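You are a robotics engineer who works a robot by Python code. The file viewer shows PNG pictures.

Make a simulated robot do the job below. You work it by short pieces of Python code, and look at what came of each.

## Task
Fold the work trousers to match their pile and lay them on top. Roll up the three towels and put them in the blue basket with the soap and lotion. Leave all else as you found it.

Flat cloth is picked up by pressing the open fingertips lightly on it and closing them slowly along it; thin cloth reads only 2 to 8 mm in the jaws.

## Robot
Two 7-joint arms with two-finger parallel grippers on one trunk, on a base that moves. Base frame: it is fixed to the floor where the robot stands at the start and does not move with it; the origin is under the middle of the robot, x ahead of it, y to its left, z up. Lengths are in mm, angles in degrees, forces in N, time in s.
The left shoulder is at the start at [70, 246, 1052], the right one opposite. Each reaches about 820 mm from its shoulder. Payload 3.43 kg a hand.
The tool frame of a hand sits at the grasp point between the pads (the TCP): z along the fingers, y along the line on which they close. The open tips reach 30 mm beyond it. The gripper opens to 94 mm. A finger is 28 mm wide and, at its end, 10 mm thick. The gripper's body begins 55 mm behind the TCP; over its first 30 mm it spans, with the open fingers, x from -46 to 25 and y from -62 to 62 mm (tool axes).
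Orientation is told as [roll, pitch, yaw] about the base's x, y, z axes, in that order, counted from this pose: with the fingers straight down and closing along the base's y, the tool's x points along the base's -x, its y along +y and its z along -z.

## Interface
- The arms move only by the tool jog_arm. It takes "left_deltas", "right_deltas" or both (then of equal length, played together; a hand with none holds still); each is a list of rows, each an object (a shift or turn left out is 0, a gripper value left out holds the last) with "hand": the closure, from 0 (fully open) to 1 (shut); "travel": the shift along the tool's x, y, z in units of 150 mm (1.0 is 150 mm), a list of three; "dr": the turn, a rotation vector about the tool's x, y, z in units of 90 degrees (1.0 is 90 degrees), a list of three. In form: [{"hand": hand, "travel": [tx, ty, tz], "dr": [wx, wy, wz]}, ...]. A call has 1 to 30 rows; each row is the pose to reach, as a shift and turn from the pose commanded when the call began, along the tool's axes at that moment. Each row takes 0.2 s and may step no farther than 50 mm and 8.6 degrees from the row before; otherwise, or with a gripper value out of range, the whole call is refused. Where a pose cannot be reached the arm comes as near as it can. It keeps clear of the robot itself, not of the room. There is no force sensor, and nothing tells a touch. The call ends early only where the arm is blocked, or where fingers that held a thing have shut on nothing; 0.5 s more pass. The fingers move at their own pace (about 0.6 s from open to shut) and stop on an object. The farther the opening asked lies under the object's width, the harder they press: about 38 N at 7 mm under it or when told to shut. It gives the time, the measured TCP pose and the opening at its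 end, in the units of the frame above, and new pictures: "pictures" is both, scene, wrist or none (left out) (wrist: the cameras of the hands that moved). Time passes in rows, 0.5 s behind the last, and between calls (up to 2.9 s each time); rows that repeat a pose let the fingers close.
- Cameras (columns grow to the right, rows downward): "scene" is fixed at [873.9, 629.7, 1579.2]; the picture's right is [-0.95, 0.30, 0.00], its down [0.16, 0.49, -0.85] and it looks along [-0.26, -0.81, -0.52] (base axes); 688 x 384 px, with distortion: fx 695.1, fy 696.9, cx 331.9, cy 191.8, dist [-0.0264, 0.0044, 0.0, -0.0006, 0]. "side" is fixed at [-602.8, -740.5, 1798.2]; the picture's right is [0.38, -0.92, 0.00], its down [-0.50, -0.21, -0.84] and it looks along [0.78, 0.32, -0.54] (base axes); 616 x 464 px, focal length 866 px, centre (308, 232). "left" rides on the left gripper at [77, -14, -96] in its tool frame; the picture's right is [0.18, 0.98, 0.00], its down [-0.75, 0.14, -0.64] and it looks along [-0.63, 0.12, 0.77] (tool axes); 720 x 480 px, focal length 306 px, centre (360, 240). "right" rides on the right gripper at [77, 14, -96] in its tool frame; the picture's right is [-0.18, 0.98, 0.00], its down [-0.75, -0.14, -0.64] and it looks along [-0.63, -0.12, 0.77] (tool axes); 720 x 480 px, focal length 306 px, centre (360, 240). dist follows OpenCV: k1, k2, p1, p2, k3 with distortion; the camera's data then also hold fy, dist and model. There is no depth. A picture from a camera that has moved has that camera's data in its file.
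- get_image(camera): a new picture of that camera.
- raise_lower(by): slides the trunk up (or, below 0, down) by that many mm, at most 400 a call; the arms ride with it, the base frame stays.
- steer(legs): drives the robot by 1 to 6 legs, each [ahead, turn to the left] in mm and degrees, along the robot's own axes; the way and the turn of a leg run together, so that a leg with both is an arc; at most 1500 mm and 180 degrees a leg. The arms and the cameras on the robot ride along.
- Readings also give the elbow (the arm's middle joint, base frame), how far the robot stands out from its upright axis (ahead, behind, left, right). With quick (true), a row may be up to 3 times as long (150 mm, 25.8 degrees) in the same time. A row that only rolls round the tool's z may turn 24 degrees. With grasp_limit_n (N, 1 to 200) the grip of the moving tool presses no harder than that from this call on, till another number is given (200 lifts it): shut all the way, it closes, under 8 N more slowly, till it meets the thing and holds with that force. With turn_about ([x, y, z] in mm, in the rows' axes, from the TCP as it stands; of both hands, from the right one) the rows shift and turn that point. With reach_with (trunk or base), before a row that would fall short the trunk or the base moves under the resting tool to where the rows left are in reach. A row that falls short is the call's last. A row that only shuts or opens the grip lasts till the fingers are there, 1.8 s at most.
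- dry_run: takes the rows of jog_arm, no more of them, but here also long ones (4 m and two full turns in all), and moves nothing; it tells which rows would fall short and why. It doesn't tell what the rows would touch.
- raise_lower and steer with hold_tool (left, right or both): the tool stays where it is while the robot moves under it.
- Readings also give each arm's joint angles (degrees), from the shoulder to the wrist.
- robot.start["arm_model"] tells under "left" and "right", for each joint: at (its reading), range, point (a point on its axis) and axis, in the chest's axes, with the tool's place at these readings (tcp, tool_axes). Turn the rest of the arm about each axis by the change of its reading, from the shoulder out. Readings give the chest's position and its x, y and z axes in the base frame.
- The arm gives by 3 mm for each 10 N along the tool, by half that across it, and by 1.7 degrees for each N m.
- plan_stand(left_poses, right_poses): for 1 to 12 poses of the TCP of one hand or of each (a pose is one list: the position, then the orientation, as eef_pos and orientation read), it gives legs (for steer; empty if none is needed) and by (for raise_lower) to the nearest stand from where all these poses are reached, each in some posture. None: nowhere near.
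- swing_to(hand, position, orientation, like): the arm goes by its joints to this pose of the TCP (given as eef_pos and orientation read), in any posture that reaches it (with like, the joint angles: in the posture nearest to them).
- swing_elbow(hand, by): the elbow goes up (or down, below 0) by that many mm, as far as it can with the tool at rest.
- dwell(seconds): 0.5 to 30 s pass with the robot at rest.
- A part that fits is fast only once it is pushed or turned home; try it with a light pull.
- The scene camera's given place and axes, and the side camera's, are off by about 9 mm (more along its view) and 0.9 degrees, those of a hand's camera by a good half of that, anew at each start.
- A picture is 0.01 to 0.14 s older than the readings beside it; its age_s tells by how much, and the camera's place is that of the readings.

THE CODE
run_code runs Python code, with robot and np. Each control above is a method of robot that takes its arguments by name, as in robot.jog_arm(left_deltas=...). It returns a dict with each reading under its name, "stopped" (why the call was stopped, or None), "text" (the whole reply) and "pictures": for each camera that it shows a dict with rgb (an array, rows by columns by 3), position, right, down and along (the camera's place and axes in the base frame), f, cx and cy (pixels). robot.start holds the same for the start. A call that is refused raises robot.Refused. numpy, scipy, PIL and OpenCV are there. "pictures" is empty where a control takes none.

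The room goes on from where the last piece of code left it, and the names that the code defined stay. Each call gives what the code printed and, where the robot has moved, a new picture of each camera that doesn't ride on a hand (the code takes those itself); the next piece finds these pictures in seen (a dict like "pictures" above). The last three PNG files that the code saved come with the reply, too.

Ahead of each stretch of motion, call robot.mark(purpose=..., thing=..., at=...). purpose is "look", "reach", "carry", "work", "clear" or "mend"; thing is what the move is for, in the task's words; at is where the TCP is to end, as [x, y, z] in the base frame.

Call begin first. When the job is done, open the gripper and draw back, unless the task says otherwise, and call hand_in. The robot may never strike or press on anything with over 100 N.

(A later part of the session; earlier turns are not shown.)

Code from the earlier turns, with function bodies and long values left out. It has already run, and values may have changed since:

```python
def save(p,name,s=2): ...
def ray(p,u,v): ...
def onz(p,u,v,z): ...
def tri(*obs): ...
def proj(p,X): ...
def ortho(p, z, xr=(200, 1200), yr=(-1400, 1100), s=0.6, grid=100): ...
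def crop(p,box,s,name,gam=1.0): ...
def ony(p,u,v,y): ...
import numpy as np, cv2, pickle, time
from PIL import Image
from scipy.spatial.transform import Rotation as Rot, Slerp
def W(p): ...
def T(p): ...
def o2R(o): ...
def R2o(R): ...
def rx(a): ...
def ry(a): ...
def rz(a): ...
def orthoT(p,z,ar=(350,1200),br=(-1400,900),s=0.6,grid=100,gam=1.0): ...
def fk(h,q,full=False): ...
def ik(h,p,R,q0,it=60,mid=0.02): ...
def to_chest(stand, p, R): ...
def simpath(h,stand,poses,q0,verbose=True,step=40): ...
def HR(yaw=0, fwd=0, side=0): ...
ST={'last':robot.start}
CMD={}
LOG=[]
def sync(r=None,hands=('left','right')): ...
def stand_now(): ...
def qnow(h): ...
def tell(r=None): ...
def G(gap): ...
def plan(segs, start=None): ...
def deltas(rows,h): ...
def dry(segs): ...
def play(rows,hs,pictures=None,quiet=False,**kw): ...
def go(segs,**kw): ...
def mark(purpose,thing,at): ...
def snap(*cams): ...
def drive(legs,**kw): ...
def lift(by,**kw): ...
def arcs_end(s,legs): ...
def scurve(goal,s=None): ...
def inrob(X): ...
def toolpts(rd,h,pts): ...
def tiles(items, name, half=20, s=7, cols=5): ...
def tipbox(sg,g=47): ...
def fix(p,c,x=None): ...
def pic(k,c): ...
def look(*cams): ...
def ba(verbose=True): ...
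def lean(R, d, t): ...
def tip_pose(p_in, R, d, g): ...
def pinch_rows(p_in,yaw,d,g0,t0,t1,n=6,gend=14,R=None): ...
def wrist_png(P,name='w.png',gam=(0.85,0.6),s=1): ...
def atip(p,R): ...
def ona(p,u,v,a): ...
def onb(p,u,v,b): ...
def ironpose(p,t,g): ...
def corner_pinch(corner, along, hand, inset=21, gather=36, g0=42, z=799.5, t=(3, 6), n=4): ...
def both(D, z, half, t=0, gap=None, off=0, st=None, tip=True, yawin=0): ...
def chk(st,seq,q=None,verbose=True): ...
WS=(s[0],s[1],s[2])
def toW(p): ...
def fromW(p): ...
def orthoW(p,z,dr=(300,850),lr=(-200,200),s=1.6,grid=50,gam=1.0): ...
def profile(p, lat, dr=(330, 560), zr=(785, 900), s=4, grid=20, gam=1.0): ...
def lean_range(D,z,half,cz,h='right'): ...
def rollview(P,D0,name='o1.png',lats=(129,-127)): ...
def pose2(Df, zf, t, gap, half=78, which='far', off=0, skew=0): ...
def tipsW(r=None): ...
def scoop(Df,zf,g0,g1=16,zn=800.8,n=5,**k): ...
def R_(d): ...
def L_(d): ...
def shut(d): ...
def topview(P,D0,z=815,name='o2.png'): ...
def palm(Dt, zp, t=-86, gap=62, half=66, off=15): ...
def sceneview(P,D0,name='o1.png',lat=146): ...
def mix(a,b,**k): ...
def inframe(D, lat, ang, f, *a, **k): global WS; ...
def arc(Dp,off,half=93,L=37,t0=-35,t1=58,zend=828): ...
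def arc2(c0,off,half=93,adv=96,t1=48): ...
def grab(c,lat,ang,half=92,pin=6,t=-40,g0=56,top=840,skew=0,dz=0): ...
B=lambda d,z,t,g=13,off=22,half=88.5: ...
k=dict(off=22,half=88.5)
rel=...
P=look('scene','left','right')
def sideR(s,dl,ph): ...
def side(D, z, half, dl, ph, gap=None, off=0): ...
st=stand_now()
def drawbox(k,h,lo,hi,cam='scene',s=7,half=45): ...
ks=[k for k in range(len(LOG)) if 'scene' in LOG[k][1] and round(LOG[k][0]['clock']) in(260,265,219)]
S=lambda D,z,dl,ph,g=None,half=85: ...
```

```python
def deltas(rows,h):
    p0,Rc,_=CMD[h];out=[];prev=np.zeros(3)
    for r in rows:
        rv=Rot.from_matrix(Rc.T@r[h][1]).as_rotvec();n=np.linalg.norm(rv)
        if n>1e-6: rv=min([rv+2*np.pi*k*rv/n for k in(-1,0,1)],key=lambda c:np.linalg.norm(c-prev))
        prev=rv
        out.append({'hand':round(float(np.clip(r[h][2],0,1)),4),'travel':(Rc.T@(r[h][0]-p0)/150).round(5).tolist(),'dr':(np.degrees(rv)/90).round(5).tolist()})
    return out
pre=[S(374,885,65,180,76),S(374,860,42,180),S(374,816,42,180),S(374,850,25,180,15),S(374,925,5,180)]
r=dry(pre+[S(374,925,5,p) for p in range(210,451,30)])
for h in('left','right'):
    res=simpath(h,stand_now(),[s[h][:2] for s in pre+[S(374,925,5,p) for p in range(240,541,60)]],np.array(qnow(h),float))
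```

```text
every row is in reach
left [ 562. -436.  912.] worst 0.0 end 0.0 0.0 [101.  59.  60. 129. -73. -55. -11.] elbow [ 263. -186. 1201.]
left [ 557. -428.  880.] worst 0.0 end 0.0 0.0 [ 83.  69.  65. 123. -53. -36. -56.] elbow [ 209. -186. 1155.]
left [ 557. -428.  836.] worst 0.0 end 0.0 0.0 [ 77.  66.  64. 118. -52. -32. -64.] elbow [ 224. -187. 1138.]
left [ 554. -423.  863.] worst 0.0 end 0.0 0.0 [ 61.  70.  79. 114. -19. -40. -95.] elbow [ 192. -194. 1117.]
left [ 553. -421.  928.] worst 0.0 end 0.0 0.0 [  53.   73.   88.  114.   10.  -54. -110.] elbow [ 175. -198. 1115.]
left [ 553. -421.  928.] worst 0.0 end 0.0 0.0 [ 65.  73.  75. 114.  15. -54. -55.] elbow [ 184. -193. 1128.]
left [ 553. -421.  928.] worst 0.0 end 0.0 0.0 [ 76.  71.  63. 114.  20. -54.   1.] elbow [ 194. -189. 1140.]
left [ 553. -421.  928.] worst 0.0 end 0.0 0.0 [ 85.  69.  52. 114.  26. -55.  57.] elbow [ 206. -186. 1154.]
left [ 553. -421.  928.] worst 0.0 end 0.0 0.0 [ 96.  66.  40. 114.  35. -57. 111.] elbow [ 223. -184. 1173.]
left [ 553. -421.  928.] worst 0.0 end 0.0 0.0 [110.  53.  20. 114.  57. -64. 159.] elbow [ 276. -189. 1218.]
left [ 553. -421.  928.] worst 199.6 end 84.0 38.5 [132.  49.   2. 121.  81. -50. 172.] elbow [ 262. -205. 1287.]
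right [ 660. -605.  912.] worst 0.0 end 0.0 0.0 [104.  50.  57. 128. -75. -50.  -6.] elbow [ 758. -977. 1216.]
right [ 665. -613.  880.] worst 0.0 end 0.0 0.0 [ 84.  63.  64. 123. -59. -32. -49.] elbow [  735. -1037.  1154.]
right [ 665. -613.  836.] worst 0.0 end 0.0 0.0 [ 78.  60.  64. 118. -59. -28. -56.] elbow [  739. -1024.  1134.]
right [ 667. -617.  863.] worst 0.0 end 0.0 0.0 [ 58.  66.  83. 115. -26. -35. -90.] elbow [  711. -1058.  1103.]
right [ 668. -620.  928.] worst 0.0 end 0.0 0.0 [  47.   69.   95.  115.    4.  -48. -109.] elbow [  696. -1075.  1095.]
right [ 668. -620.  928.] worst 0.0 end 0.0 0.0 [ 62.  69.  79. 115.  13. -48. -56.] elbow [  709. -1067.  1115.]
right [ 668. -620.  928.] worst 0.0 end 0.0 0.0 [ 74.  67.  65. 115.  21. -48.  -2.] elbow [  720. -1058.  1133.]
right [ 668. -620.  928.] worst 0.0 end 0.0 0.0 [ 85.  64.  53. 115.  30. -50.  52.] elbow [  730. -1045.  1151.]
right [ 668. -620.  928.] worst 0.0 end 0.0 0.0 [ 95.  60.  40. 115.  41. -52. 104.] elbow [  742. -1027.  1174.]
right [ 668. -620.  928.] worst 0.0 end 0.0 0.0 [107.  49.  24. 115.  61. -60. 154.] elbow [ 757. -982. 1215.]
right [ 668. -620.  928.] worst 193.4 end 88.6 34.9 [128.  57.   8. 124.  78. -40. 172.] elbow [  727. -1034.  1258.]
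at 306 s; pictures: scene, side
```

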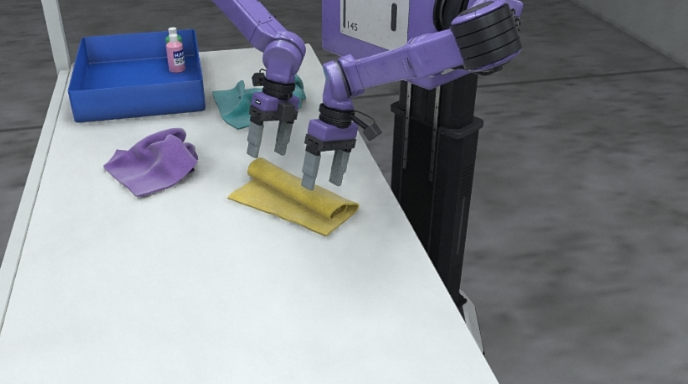

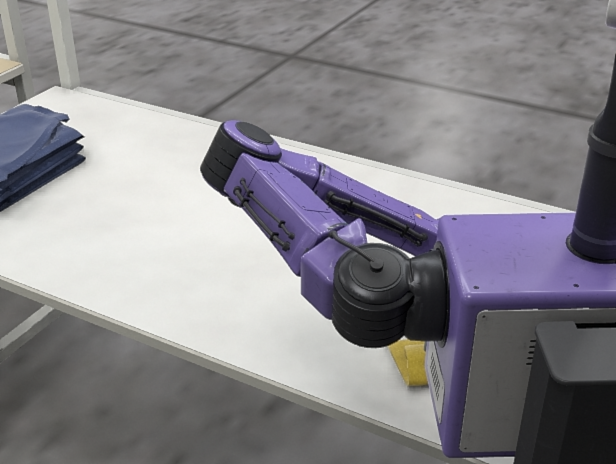

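```python
def lowest(seg):
    out={}
    for h,s in(('left',1),('right',-1)):
        if h not in seg: continue
        p,R,g=seg[h];g=94*(1-CMD[h][2]) if g is None else g
        fin=np.array([[x,sy*(g/2+y),z] for x in(-14,14) for sy in(-1,1) for y,z in((0,30),(10,30),(15,2),(19,-45))])
        body=np.array([[x,y,z] for x in(-46,25) for y in(-30,30) for z in(-55,-105)]+[[x,y,z] for x in(-25,25) for y in(-50,50) for z in(-55,-110)])
        cam=(R@np.array([85,-s*15.5,-106.])+p)[2]-16
        out[h]=[round(float(v),1) for v in((fin@R.T+p)[:,2].min(),(body@R.T+p)[:,2].min(),cam)]
    return out
S=lambda z,dl,ph,g=None,half=85,D=374.5,ang=1.7,lat=17.5:inframe(D,lat,ang,side,0,z,half,dl,ph,g)
a=[S(872,62,180,74),dict(S(848,40,180,74),v=25),dict(S(819.5,35,180,74),v=12)]
b=[S(820,35,180,60),S(822,34,180,47),S(827,32,180,37),S(836,28,180,30)]
c=[S(862,19,180,27,85.5,ang=1),S(892,9,180,22,86,ang=0),S(918,4,180,14,86.5,ang=0)]
for s in a+b+c: print(lowest(s))
r=dry(a+b+c)
if 'every row' in r['text']:
    mark('reach','yellow towel',fromW((374,17,837)))
    r=go(a);tipsW()
    P=look('scene','left','right');sceneview(P,380,lat=146);wrist_png(P)
```

```text
{'left': [865.4, 935.3, 936.2], 'right': [865.4, 935.3, 936.2]}
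{'left': [837.3, 883.5, 854.3], 'right': [837.3, 883.5, 854.3]}
{'left': [808.0, 847.8, 811.9], 'right': [808.0, 847.8, 811.9]}
{'left': [808.5, 848.3, 812.4], 'right': [808.5, 848.3, 812.4]}
{'left': [810.4, 848.8, 811.6], 'right': [810.4, 848.8, 811.6]}
{'left': [815.1, 850.8, 811.0], 'right': [815.1, 850.8, 811.0]}
{'left': [823.6, 853.8, 808.8], 'right': [823.6, 853.8, 808.8]}
{'left': [848.8, 866.0, 809.9], 'right': [848.8, 866.0, 809.9]}
{'left': [878.2, 880.6, 813.3], 'right': [878.2, 880.6, 813.3]}
{'left': [904.0, 899.0, 826.7], 'right': [904.0, 899.0, 826.7]}
every row is in reach
t 308.9 stopped None stand [ 295.6 -723.4   30.2 1182.5]
  left [ 553.2 -425.8  837.8] err [-0.   1.2  1.1] 0.3 z [ 0.44 -0.7  -0.57] y [ 0.85  0.53 -0.  ] gap 73.9 q [69, 68, 71, 116, -37, -31, -81] el [ 206. -191. 1125.]
  right [ 668.9 -613.   836. ] err [-0.1  0.  -0.7] 0.3 z [-0.43  0.7  -0.57] y [-0.85 -0.53 -0.01] gap 73.6 q [68, 62, 72, 114, -42, -31, -76] el [  729. -1034.  1114.]
left [[335.7, 102.2, 820.8], [409.5, 104.6, 820.7]] gap 73.9
right [[413.8, -66.3, 818.9], [340.3, -68.5, 818.6]] gap 73.6
at 309 s; pictures: scene, side, o1.png, w.png
```

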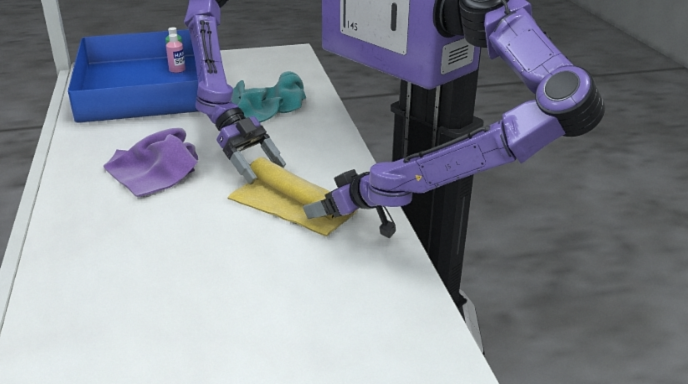

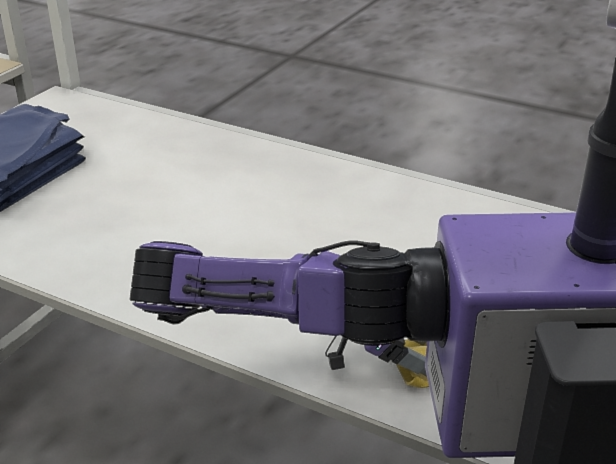

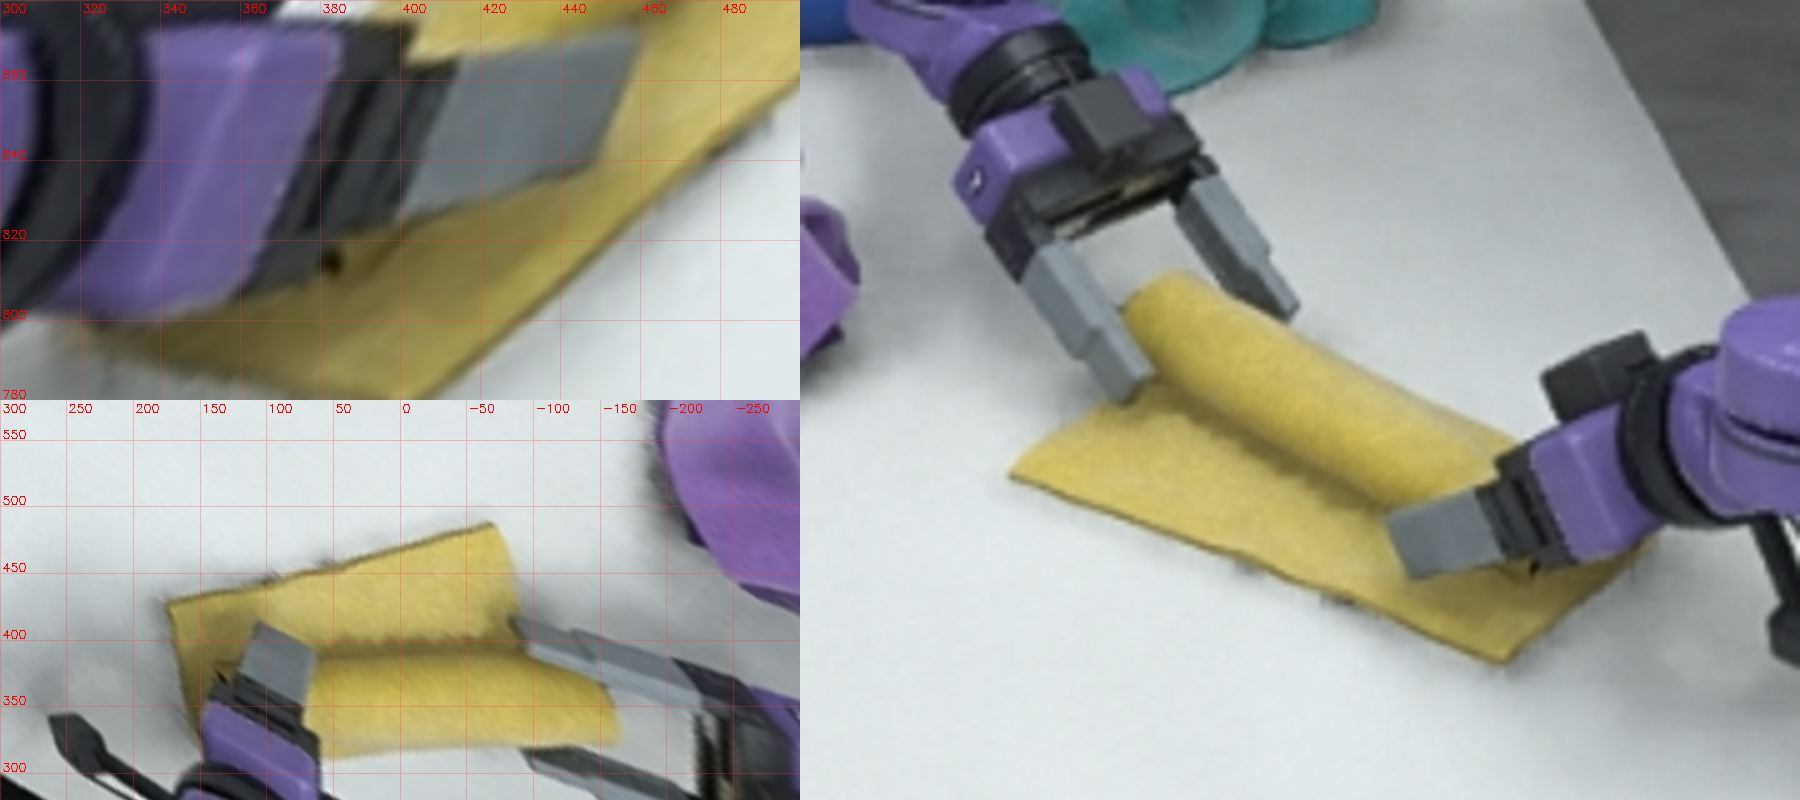

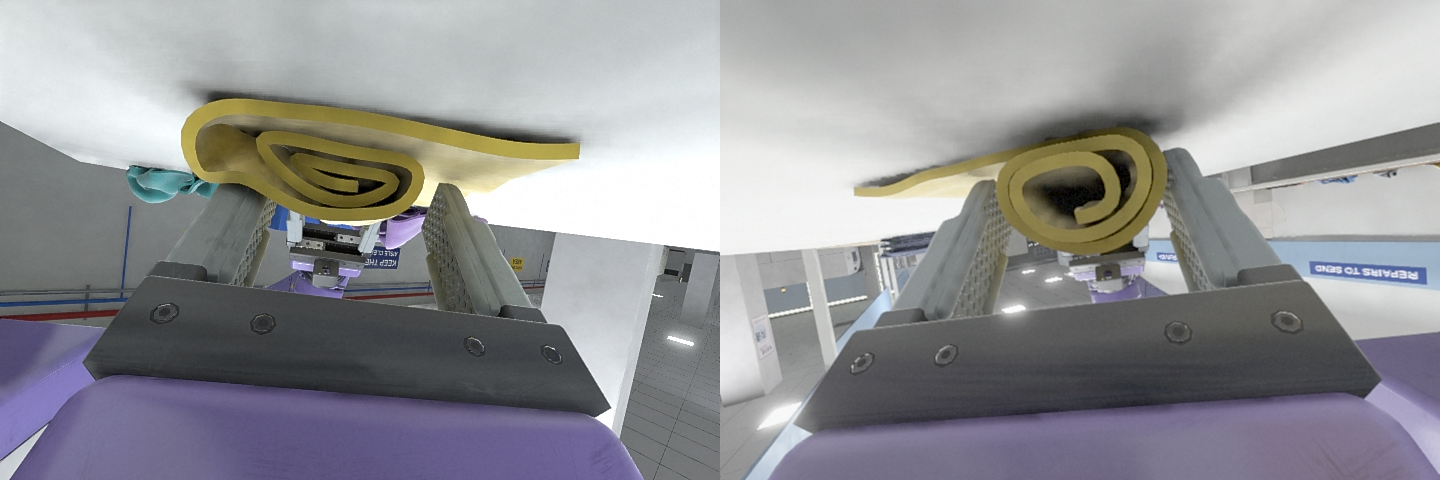

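```python
mark('work','yellow towel',fromW((374,17,920)))
r=go(b+[dict(s,v=25) for s in c]);tipsW()
P=look('scene','left','right');wrist_png(P);crop(P['scene'],(200,90,420,260),5,'o1.png')
```

```text
t 311.6 stopped None stand [ 295.9 -722.8   30.2 1182.4]
  left [ 553.4 -420.7  919.9] err [ 0.8 -1.3 -0.2] 0.2 z [ 0.5  -0.86 -0.07] y [ 0.87  0.5  -0.  ] gap 20.8 q [52, 72, 89, 112, 11, -56, -112] el [ 178. -199. 1109.]
  right [ 667.6 -617.9  920.2] err [-2.1  2.8  0.1] 0.4 z [-0.5   0.86 -0.07] y [-0.87 -0.5  -0.  ] gap 17.3 q [46, 68, 96, 113, 5, -49, -111] el [  696. -1072.  1089.]
left [[364.1, 102.5, 917.8], [384.9, 102.5, 917.7]] gap 20.8
right [[382.9, -65.6, 918.0], [365.6, -65.6, 917.9]] gap 17.3
at 312 s; pictures: scene, side, w.png, o1.png
```

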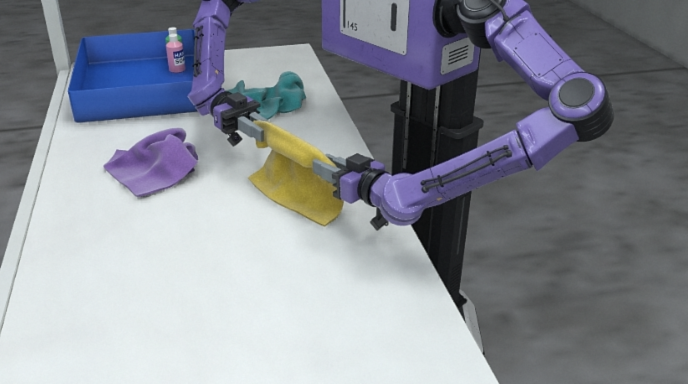

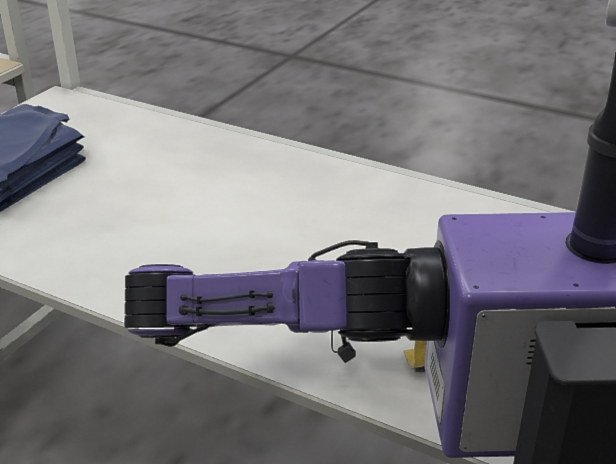

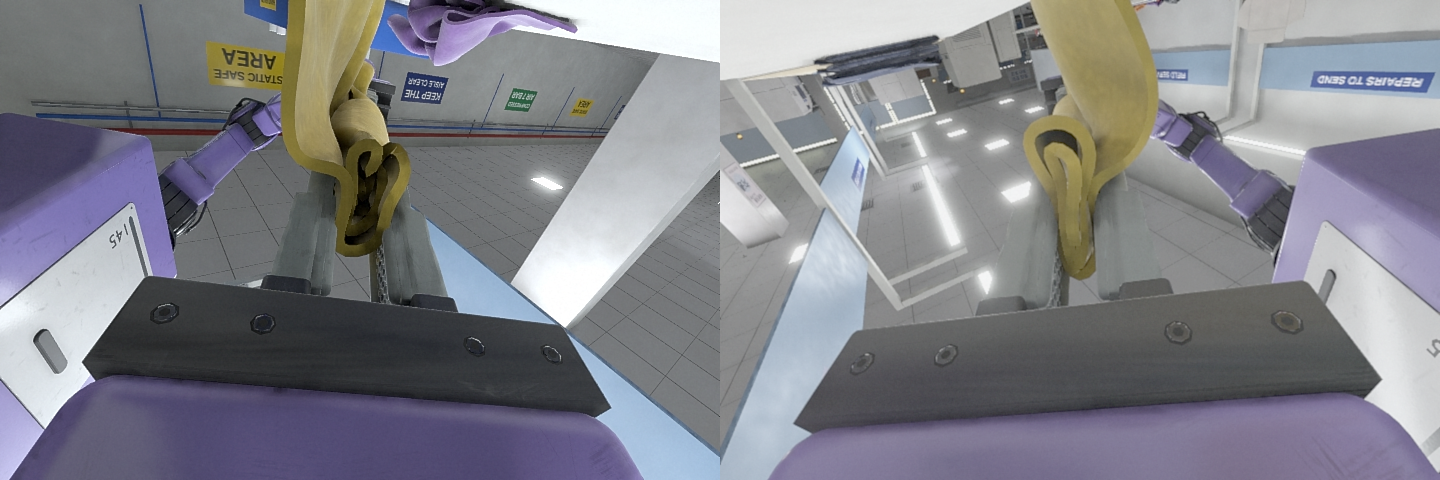

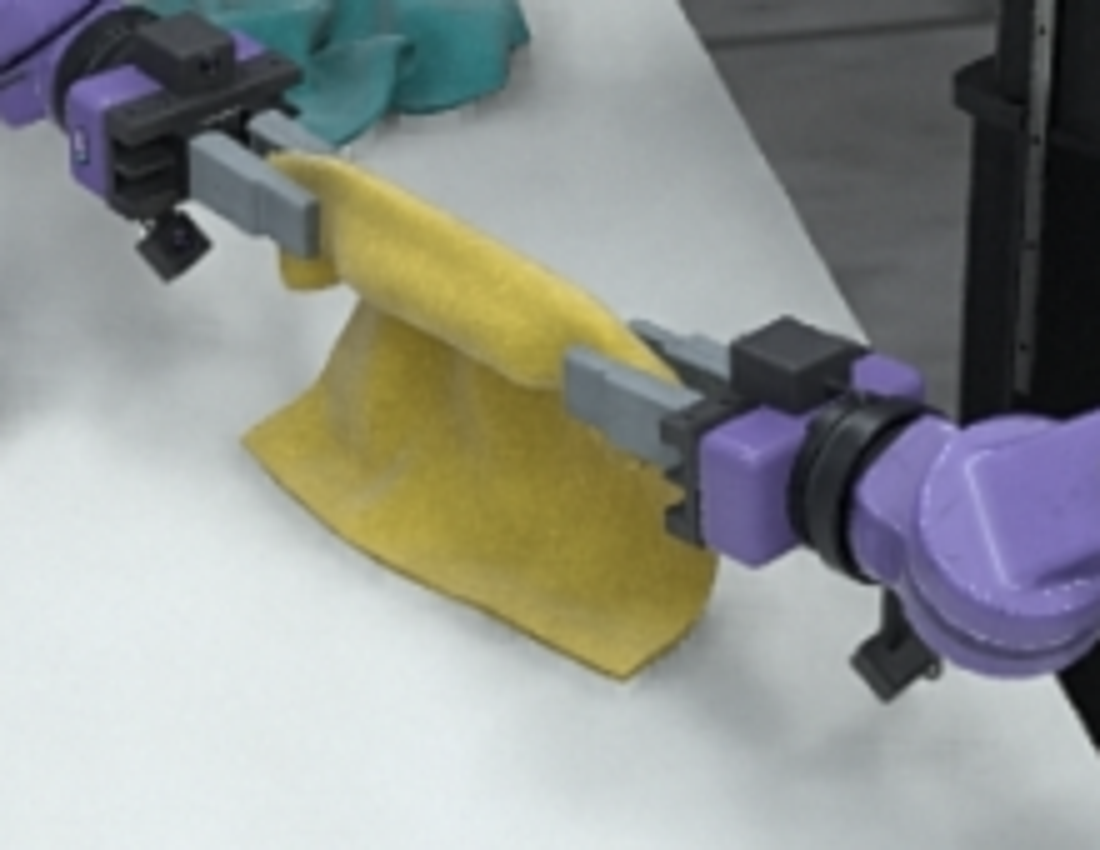

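```python
S=lambda z,dl,ph,g=None,half=86.5,D=374.5,ang=0,lat=17.5:inframe(D,lat,ang,side,0,z,half,dl,ph,g)
segs=[dict(S(918,4,p),w=22.6) for p in (225,270,315,360,405)]
r=dry(segs)
if 'every row' in r['text']:
    mark('work','yellow towel',fromW((374,17,920)))
    r=go(segs);tipsW()
    P=look('scene','left','right');wrist_png(P);crop(P['scene'],(200,90,420,260),5,'o1.png')
```

```text
every row is in reach
t 314.3 stopped None stand [ 295.9 -723.    30.2 1183.2]
  left [ 553.7 -419.3  920.7] err [1.1 0.1 0.6] 0.6 z [ 0.5  -0.86 -0.07] y [-0.59 -0.4   0.7 ] gap 16.2 q [82, 69, 54, 112, 28, -57, 100] el [ 209. -187. 1148.]
  right [ 669.2 -618.8  920.1] err [-0.5  1.8  0. ] 0.7 z [-0.5   0.86 -0.06] y [ 0.64  0.32 -0.7 ] gap 17.4 q [82, 64, 54, 113, 32, -51, 94] el [  732. -1041.  1145.]
left [[381.3, 103.9, 913.1], [369.8, 103.1, 924.4]] gap 16.2
right [[368.9, -66.7, 924.2], [381.3, -67.6, 912.1]] gap 17.4
at 314 s; pictures: scene, side, w.png, o1.png
```

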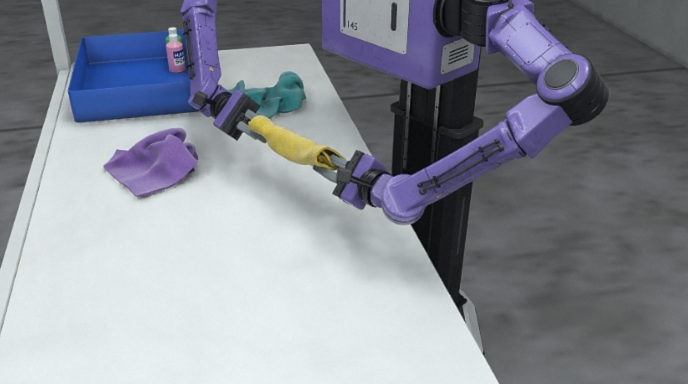

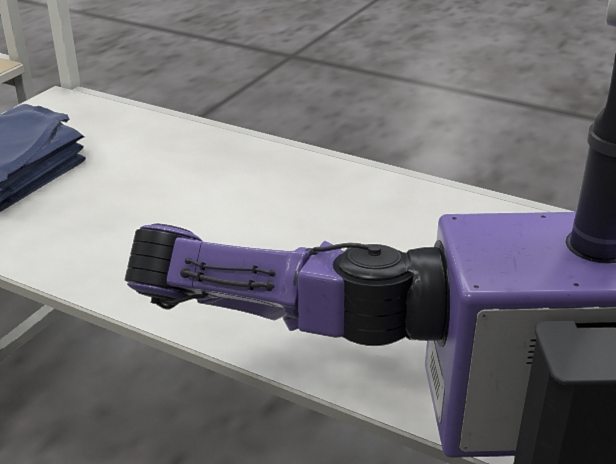

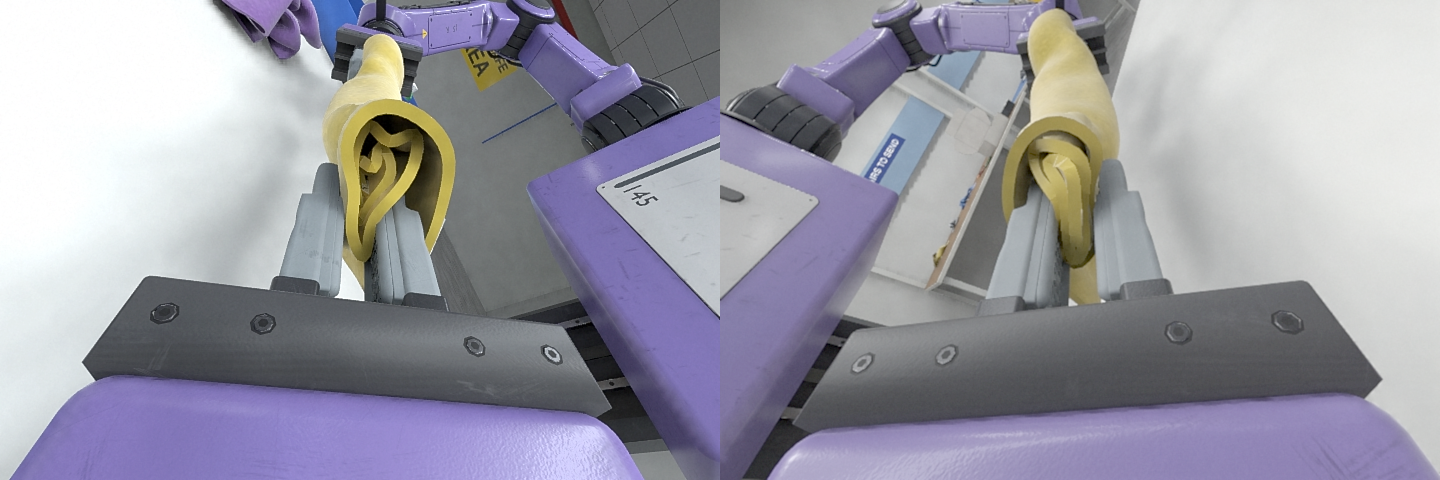

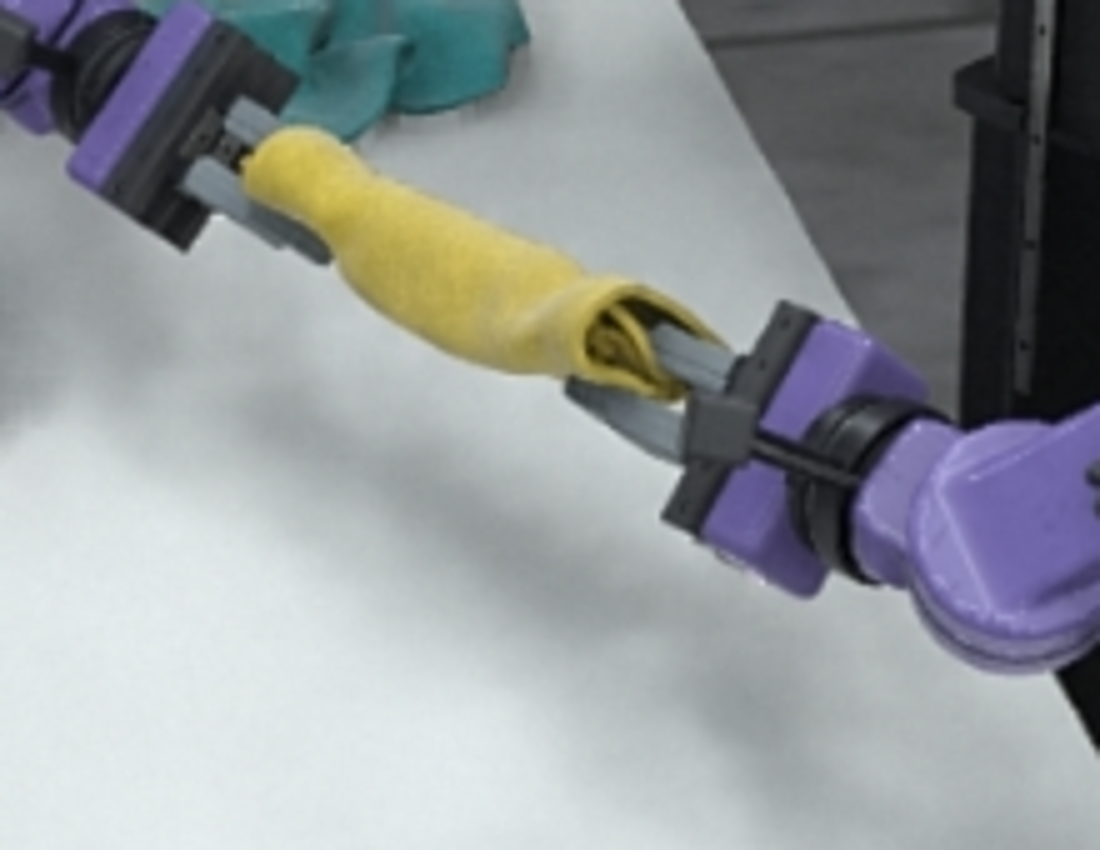

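```python
a=[dict(S(878,12,400,D=370),v=25),dict(S(848,19,395,D=358),v=18),dict(S(833,23,392,D=346),v=12)]
b=[S(833,23,392,27,D=346),dict(S(832,23,392,28,half=125,D=346),v=14),dict(S(836,23,392,28,half=156,D=346),v=16)]
for s in a+b: print(lowest(s))
r=dry(a+b)
if 'every row' in r['text']:
    mark('carry','yellow towel',fromW((346,17,845)))
    r=go(a);tipsW()
    P=look('scene','left','right');wrist_png(P,'o2.png')
    mark('clear','yellow towel',fromW((346,173,848)))
    r=go(b);tipsW()
    P=look('scene','left','right');wrist_png(P);crop(P['scene'],(200,90,420,260),5,'o1.png')
```

```text
{'left': [856.8, 842.3, 944.2], 'right': [856.8, 842.3, 944.2]}
{'left': [827.9, 823.8, 933.7], 'right': [827.9, 823.8, 933.7]}
{'left': [813.8, 815.7, 928.9], 'right': [813.8, 815.7, 928.9]}
{'left': [810.6, 815.7, 928.9], 'right': [810.6, 815.7, 928.9]}
{'left': [809.4, 814.7, 927.9], 'right': [809.4, 814.7, 927.9]}
{'left': [813.4, 818.7, 931.9], 'right': [813.4, 818.7, 931.9]}
every row is in reach
t 316.2 stopped None stand [ 295.9 -722.9   30.2 1183.2]
  left [ 530.  -437.   845.5] err [ 0.9 -1.3  0.8] 0.6 z [ 0.46 -0.8  -0.38] y [-0.63 -0.6   0.49] gap 16.2 q [85, 66, 46, 115, 10, -36, 87] el [ 221. -186. 1150.]
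  right [ 643.  -630.6  845.4] err [-0.9  2.4  0.7] 0.7 z [-0.47  0.8  -0.38] y [ 0.83  0.25 -0.49] gap 17.1 q [84, 60, 46, 116, 16, -30, 80] el [  740. -1028.  1147.]
left [[352.8, 104.0, 830.1], [339.1, 100.8, 838.0]] gap 16.2
right [[339.2, -64.7, 838.2], [353.6, -68.1, 829.8]] gap 17.1
t 322.9 stopped None stand [ 296.  -722.9   30.2 1183.7]
  left [ 494.2 -375.3  847.2] err [ 0.1  0.4 -0.5] 0.2 z [ 0.46 -0.8  -0.39] y [-0.63 -0.6   0.49] gap 27.4 q [88, 76, 44, 111, 4, -49, 95] el [ 172. -191. 1159.]
  right [ 678.  -692.5  847.3] err [-0.8  0.6 -0.4] 0.1 z [-0.46  0.8  -0.39] y [ 0.84  0.25 -0.49] gap 27.0 q [91, 70, 39, 114, 10, -42, 89] el [  715. -1071.  1164.]
left [[357.8, 176.6, 828.9], [334.5, 171.0, 842.2]] gap 27.4
right [[334.1, -134.8, 842.1], [357.0, -140.4, 828.9]] gap 27.0
at 323 s; pictures: scene, side, o2.png, w.png, o1.png
```

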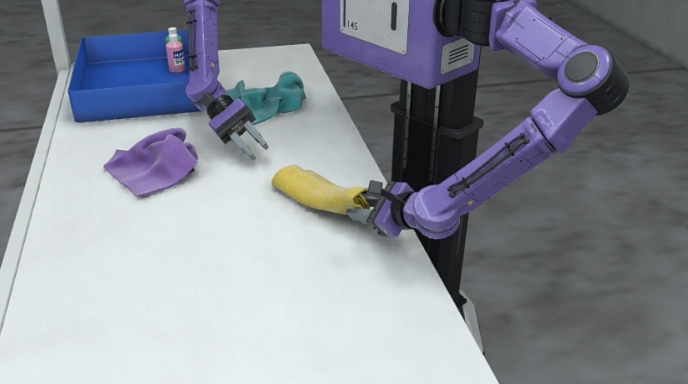

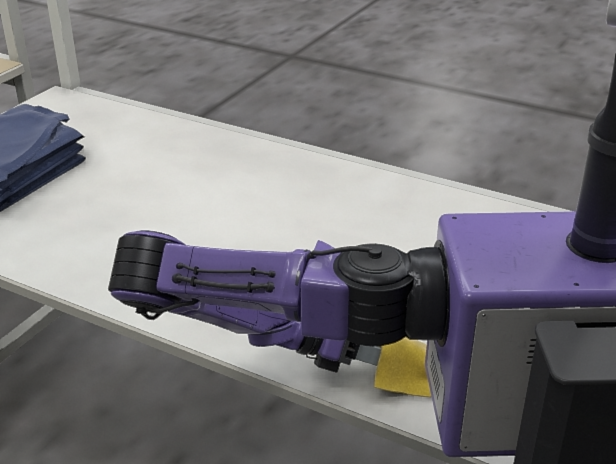

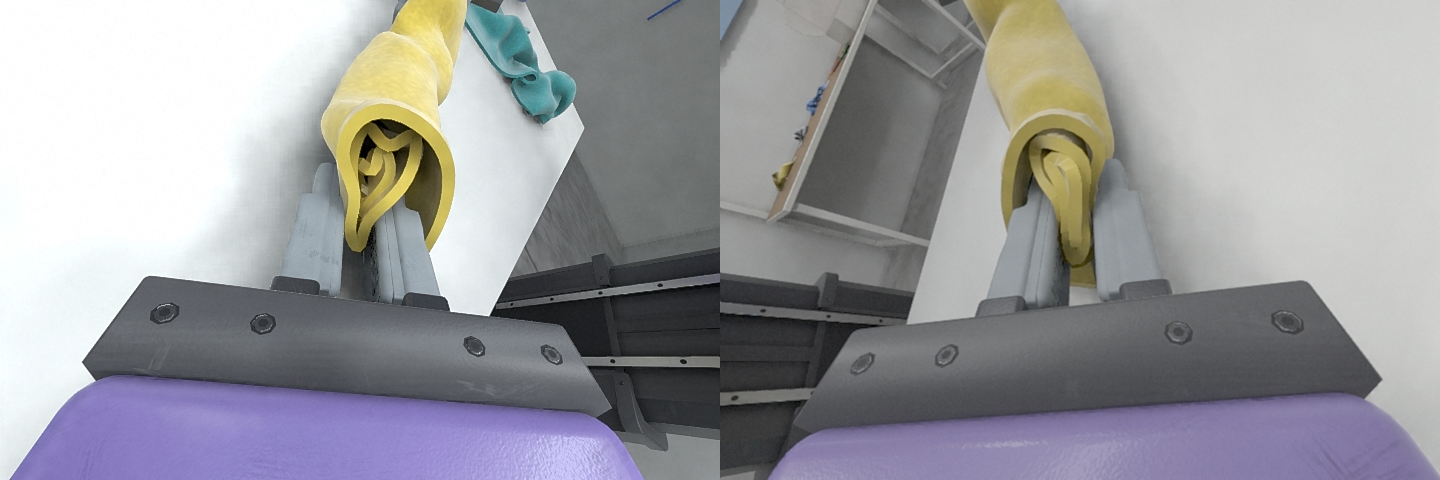

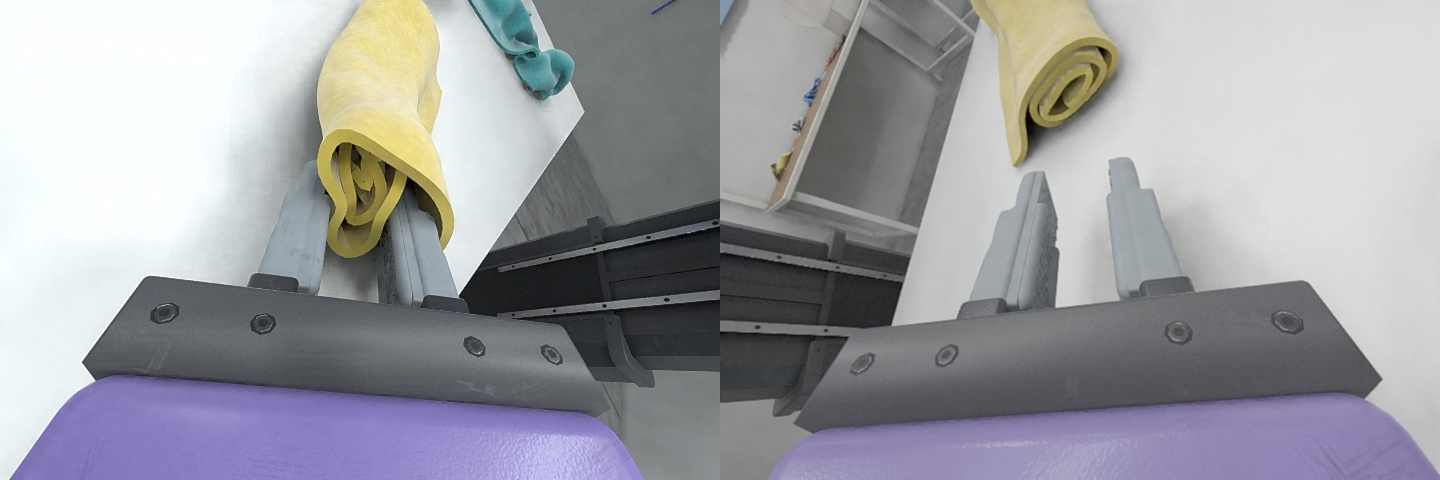

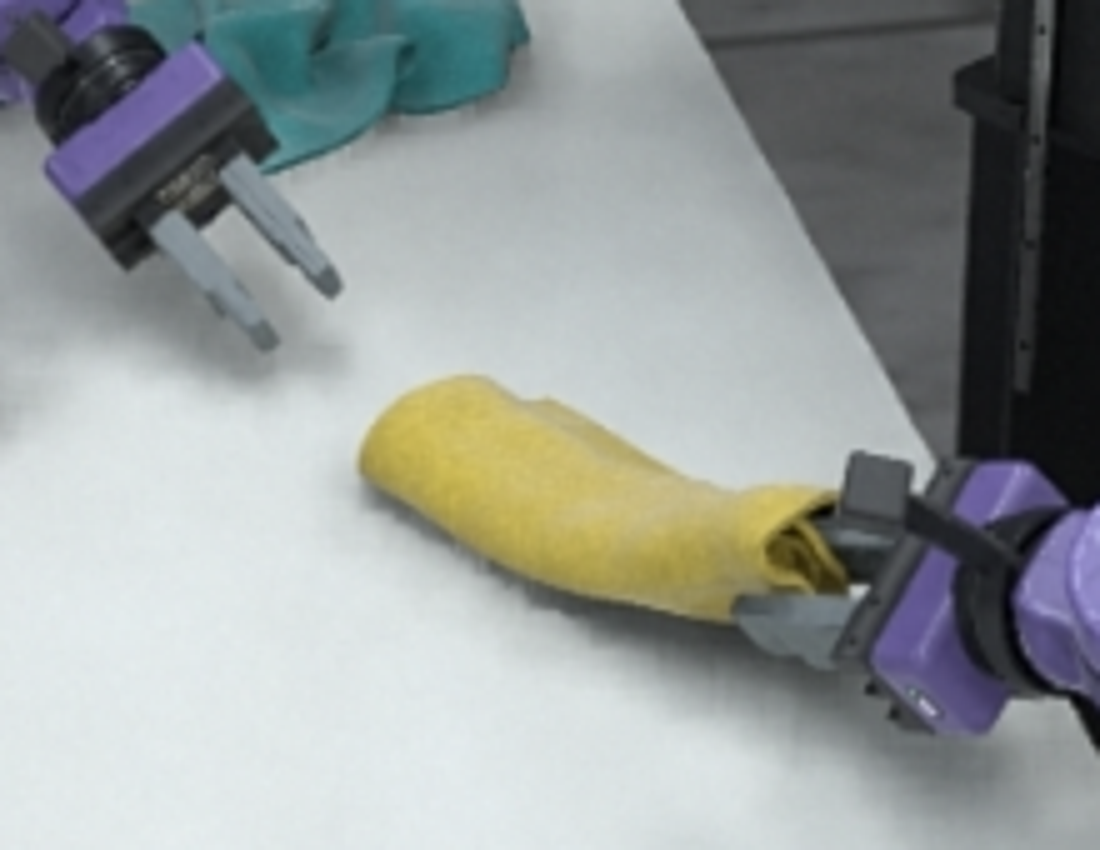

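```python
Image.fromarray(np.hstack([orthoW(P['scene'],828,dr=(240,440),lr=(-100,260),s=3,grid=20)])).save('o1.png')
S2=look('side');crop(S2['side'],(330,310,450,410),8,'o2.png')
# right end of the roll from the right camera and the scene camera
for px,z in(((1068-720,85),825),((1016-720,164),803),((1117-720,50),825),((1030-720,122),815)):
    print(px,z,toW(T(onz(P['right'],*px,z))).round(0))
for px,z in(((437,90),803),((322,100),822),((432,130),825)):
    print('L',px,z,toW(T(onz(P['left'],*px,z))).round(0))
V=lambda z,dl,ph,g,D=348,lat=88:R_(side(D,z,0,dl,ph,g,off=lat))
r=dry([V(880,40,385,50,lat=-90),V(890,70,370,80,lat=30),V(870,90,360,86),V(810,90,360,86)])
res=simpath('right',stand_now(),[s['right'][:2] for s in [V(880,40,385,50,lat=-90),V(890,70,370,80,lat=30),V(870,90,360,86),V(810,90,360,86)]],np.array(qnow('right'),float))
```

```text
(348, 85) 825 [357. -47. 825.]
(296, 164) 803 [283. -37. 803.]
(397, 50) 825 [392. -58. 825.]
(310, 122) 815 [315. -29. 815.]
L (437, 90) 803 [284. -35. 803.]
L (322, 100) 822 [379. 122. 822.]
L (432, 130) 825 [299.  64. 825.]
right hand would fall short: row 3, 4 (row 3: the arm would meet the robot's body; short by 22.0 mm and 7.0 degrees; another posture of the arm reaches the last pose; with reach_with the robot looks for a place from which the rows are in reach)
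right [ 654. -646.  899.] worst 0.0 end 0.0 0.0 [120.  56.  24. 130. -11. -18. 108.] elbow [  738. -1020.  1248.]
right [ 587. -531.  918.] worst 0.0 end 0.0 0.0 [141.  -7.  34. 123.  10. -12. 126.] elbow [ 626. -754. 1388.]
right [ 553. -472.  900.] worst 2.9 end 1.1 0.6 [134. -23.  44. 101. -20. -41. 172.] elbow [ 587. -686. 1349.]
right [ 553. -472.  840.] worst 17.1 end 6.0 3.7 [122. -23.  39.  97. -29. -37. 172.] elbow [ 615. -671. 1301.]
at 327 s; pictures: scene, side, o1.png, o2.png
```

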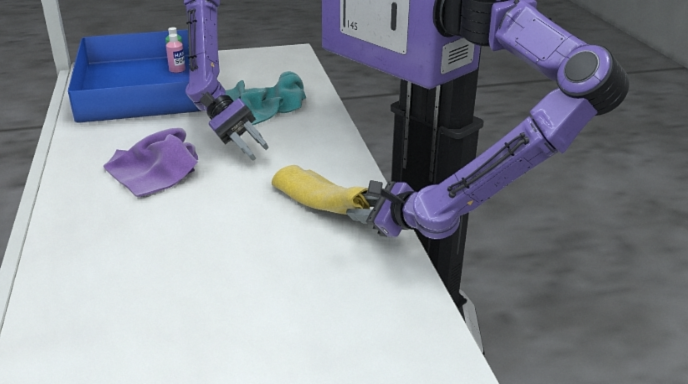

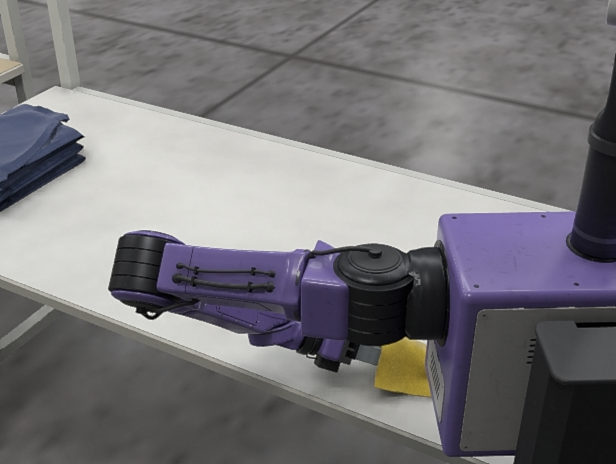

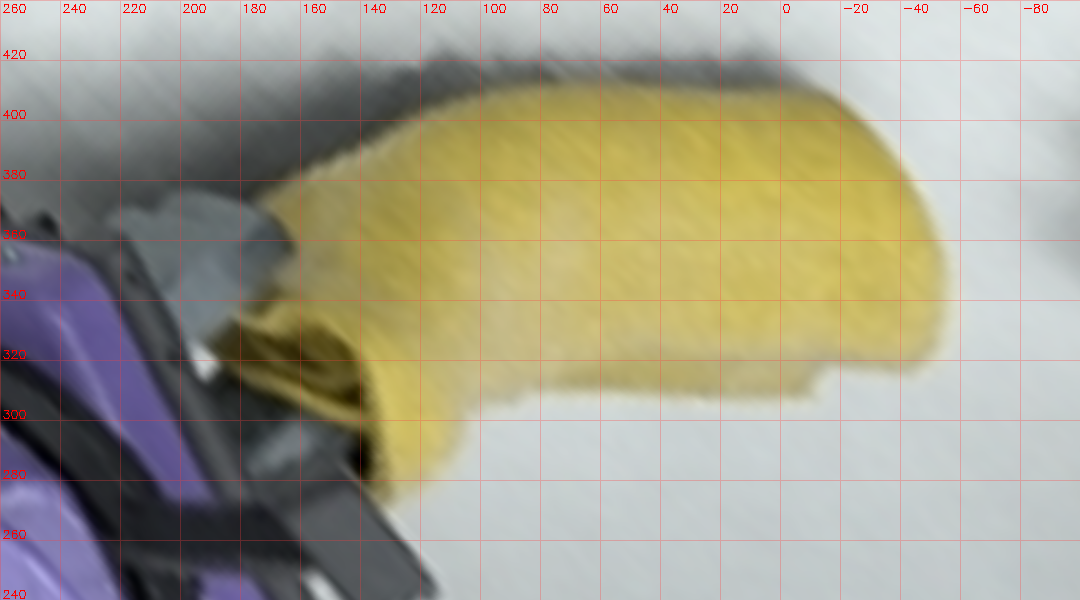

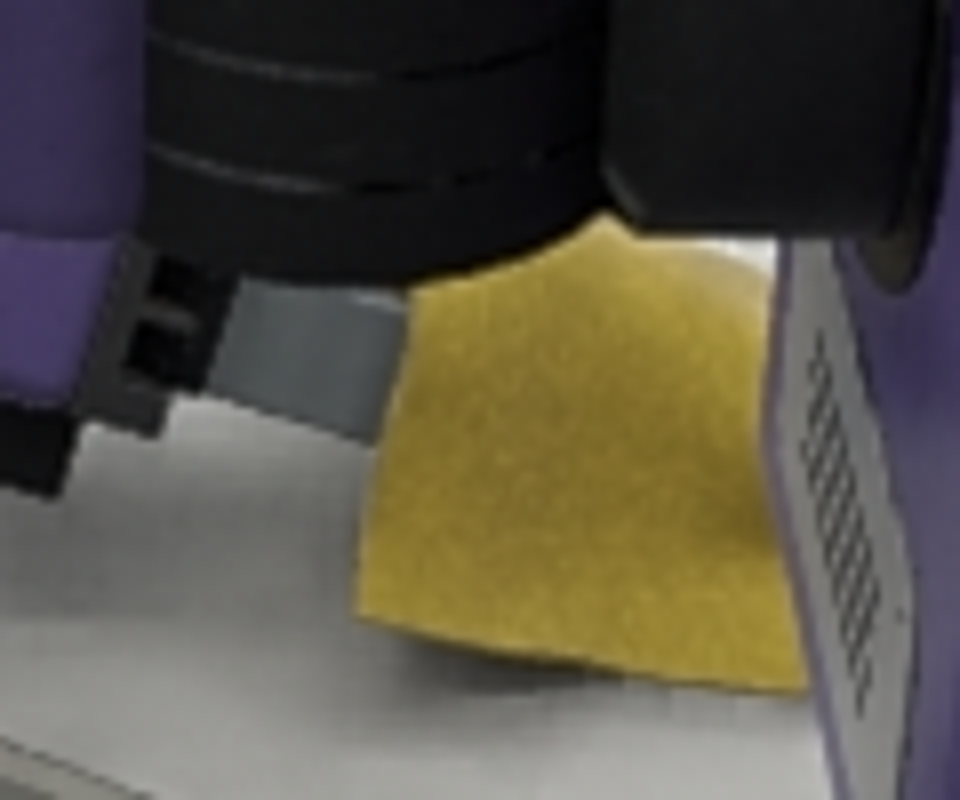

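```python
V=lambda z,dl,ph,g,D=362,lat=80,ang=0:R_(inframe(D,lat,ang,side,0,z,0,dl,ph,g))
a=[dict(V(880,30,370,40,D=352,lat=-145),w=13),dict(V(930,45,310,60,D=365,lat=-120),w=13),dict(V(935,65,250,80,D=372,lat=-50),w=13),dict(V(905,85,195,90,D=366,lat=45,ang=-3),w=13),dict(V(872,90,180,90,ang=-5),w=13,v=25)]
for s in a: print(lowest(s))
r=dry(a+[V(808,90,180,90,ang=-5)])
if 'every row' in r['text']:
    mark('reach','yellow towel',fromW((362,80,902)))
    r=go(a,quick=True);tipsW()
    P=look('scene','left','right');wrist_png(P)
    Image.fromarray(orthoW(P['right'],824,dr=(260,440),lr=(-80,160),s=4,grid=20,gam=.7)).save('o1.png')
```

```text
{'right': [863.5, 878.8, 1002.2]}
{'right': [902.0, 951.7, 1057.2]}
{'right': [913.1, 988.6, 1036.1]}
{'right': [902.6, 986.4, 1017.7]}
{'right': [872.0, 957.0, 992.0]}
every row is in reach
t 332.2 stopped None stand [ 295.5 -722.4   30.2 1183.7]
  left [ 493.7 -374.7  846.9] err [-0.5  1.  -0.8] 0.3 z [ 0.46 -0.8  -0.39] y [-0.63 -0.6   0.48] gap 27.4 q [88, 76, 44, 111, 4, -50, 95] el [ 172. -191. 1159.]
  right [ 567.6 -471.4  901. ] err [-1.3  0.9 -1. ] 0.2 z [ 0. -0. -1.] y [-0.9  -0.43 -0.  ] gap 91.2 q [108, -2, 61, 100, -56, -69, 27] el [ 702. -729. 1260.]
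left [[357.7, 177.4, 828.6], [334.4, 171.8, 841.9]] gap 27.4
right [[406.8, 77.4, 871.1], [315.9, 85.3, 870.9]] gap 91.2
at 332 s; pictures: scene, side, w.png, o1.png
```

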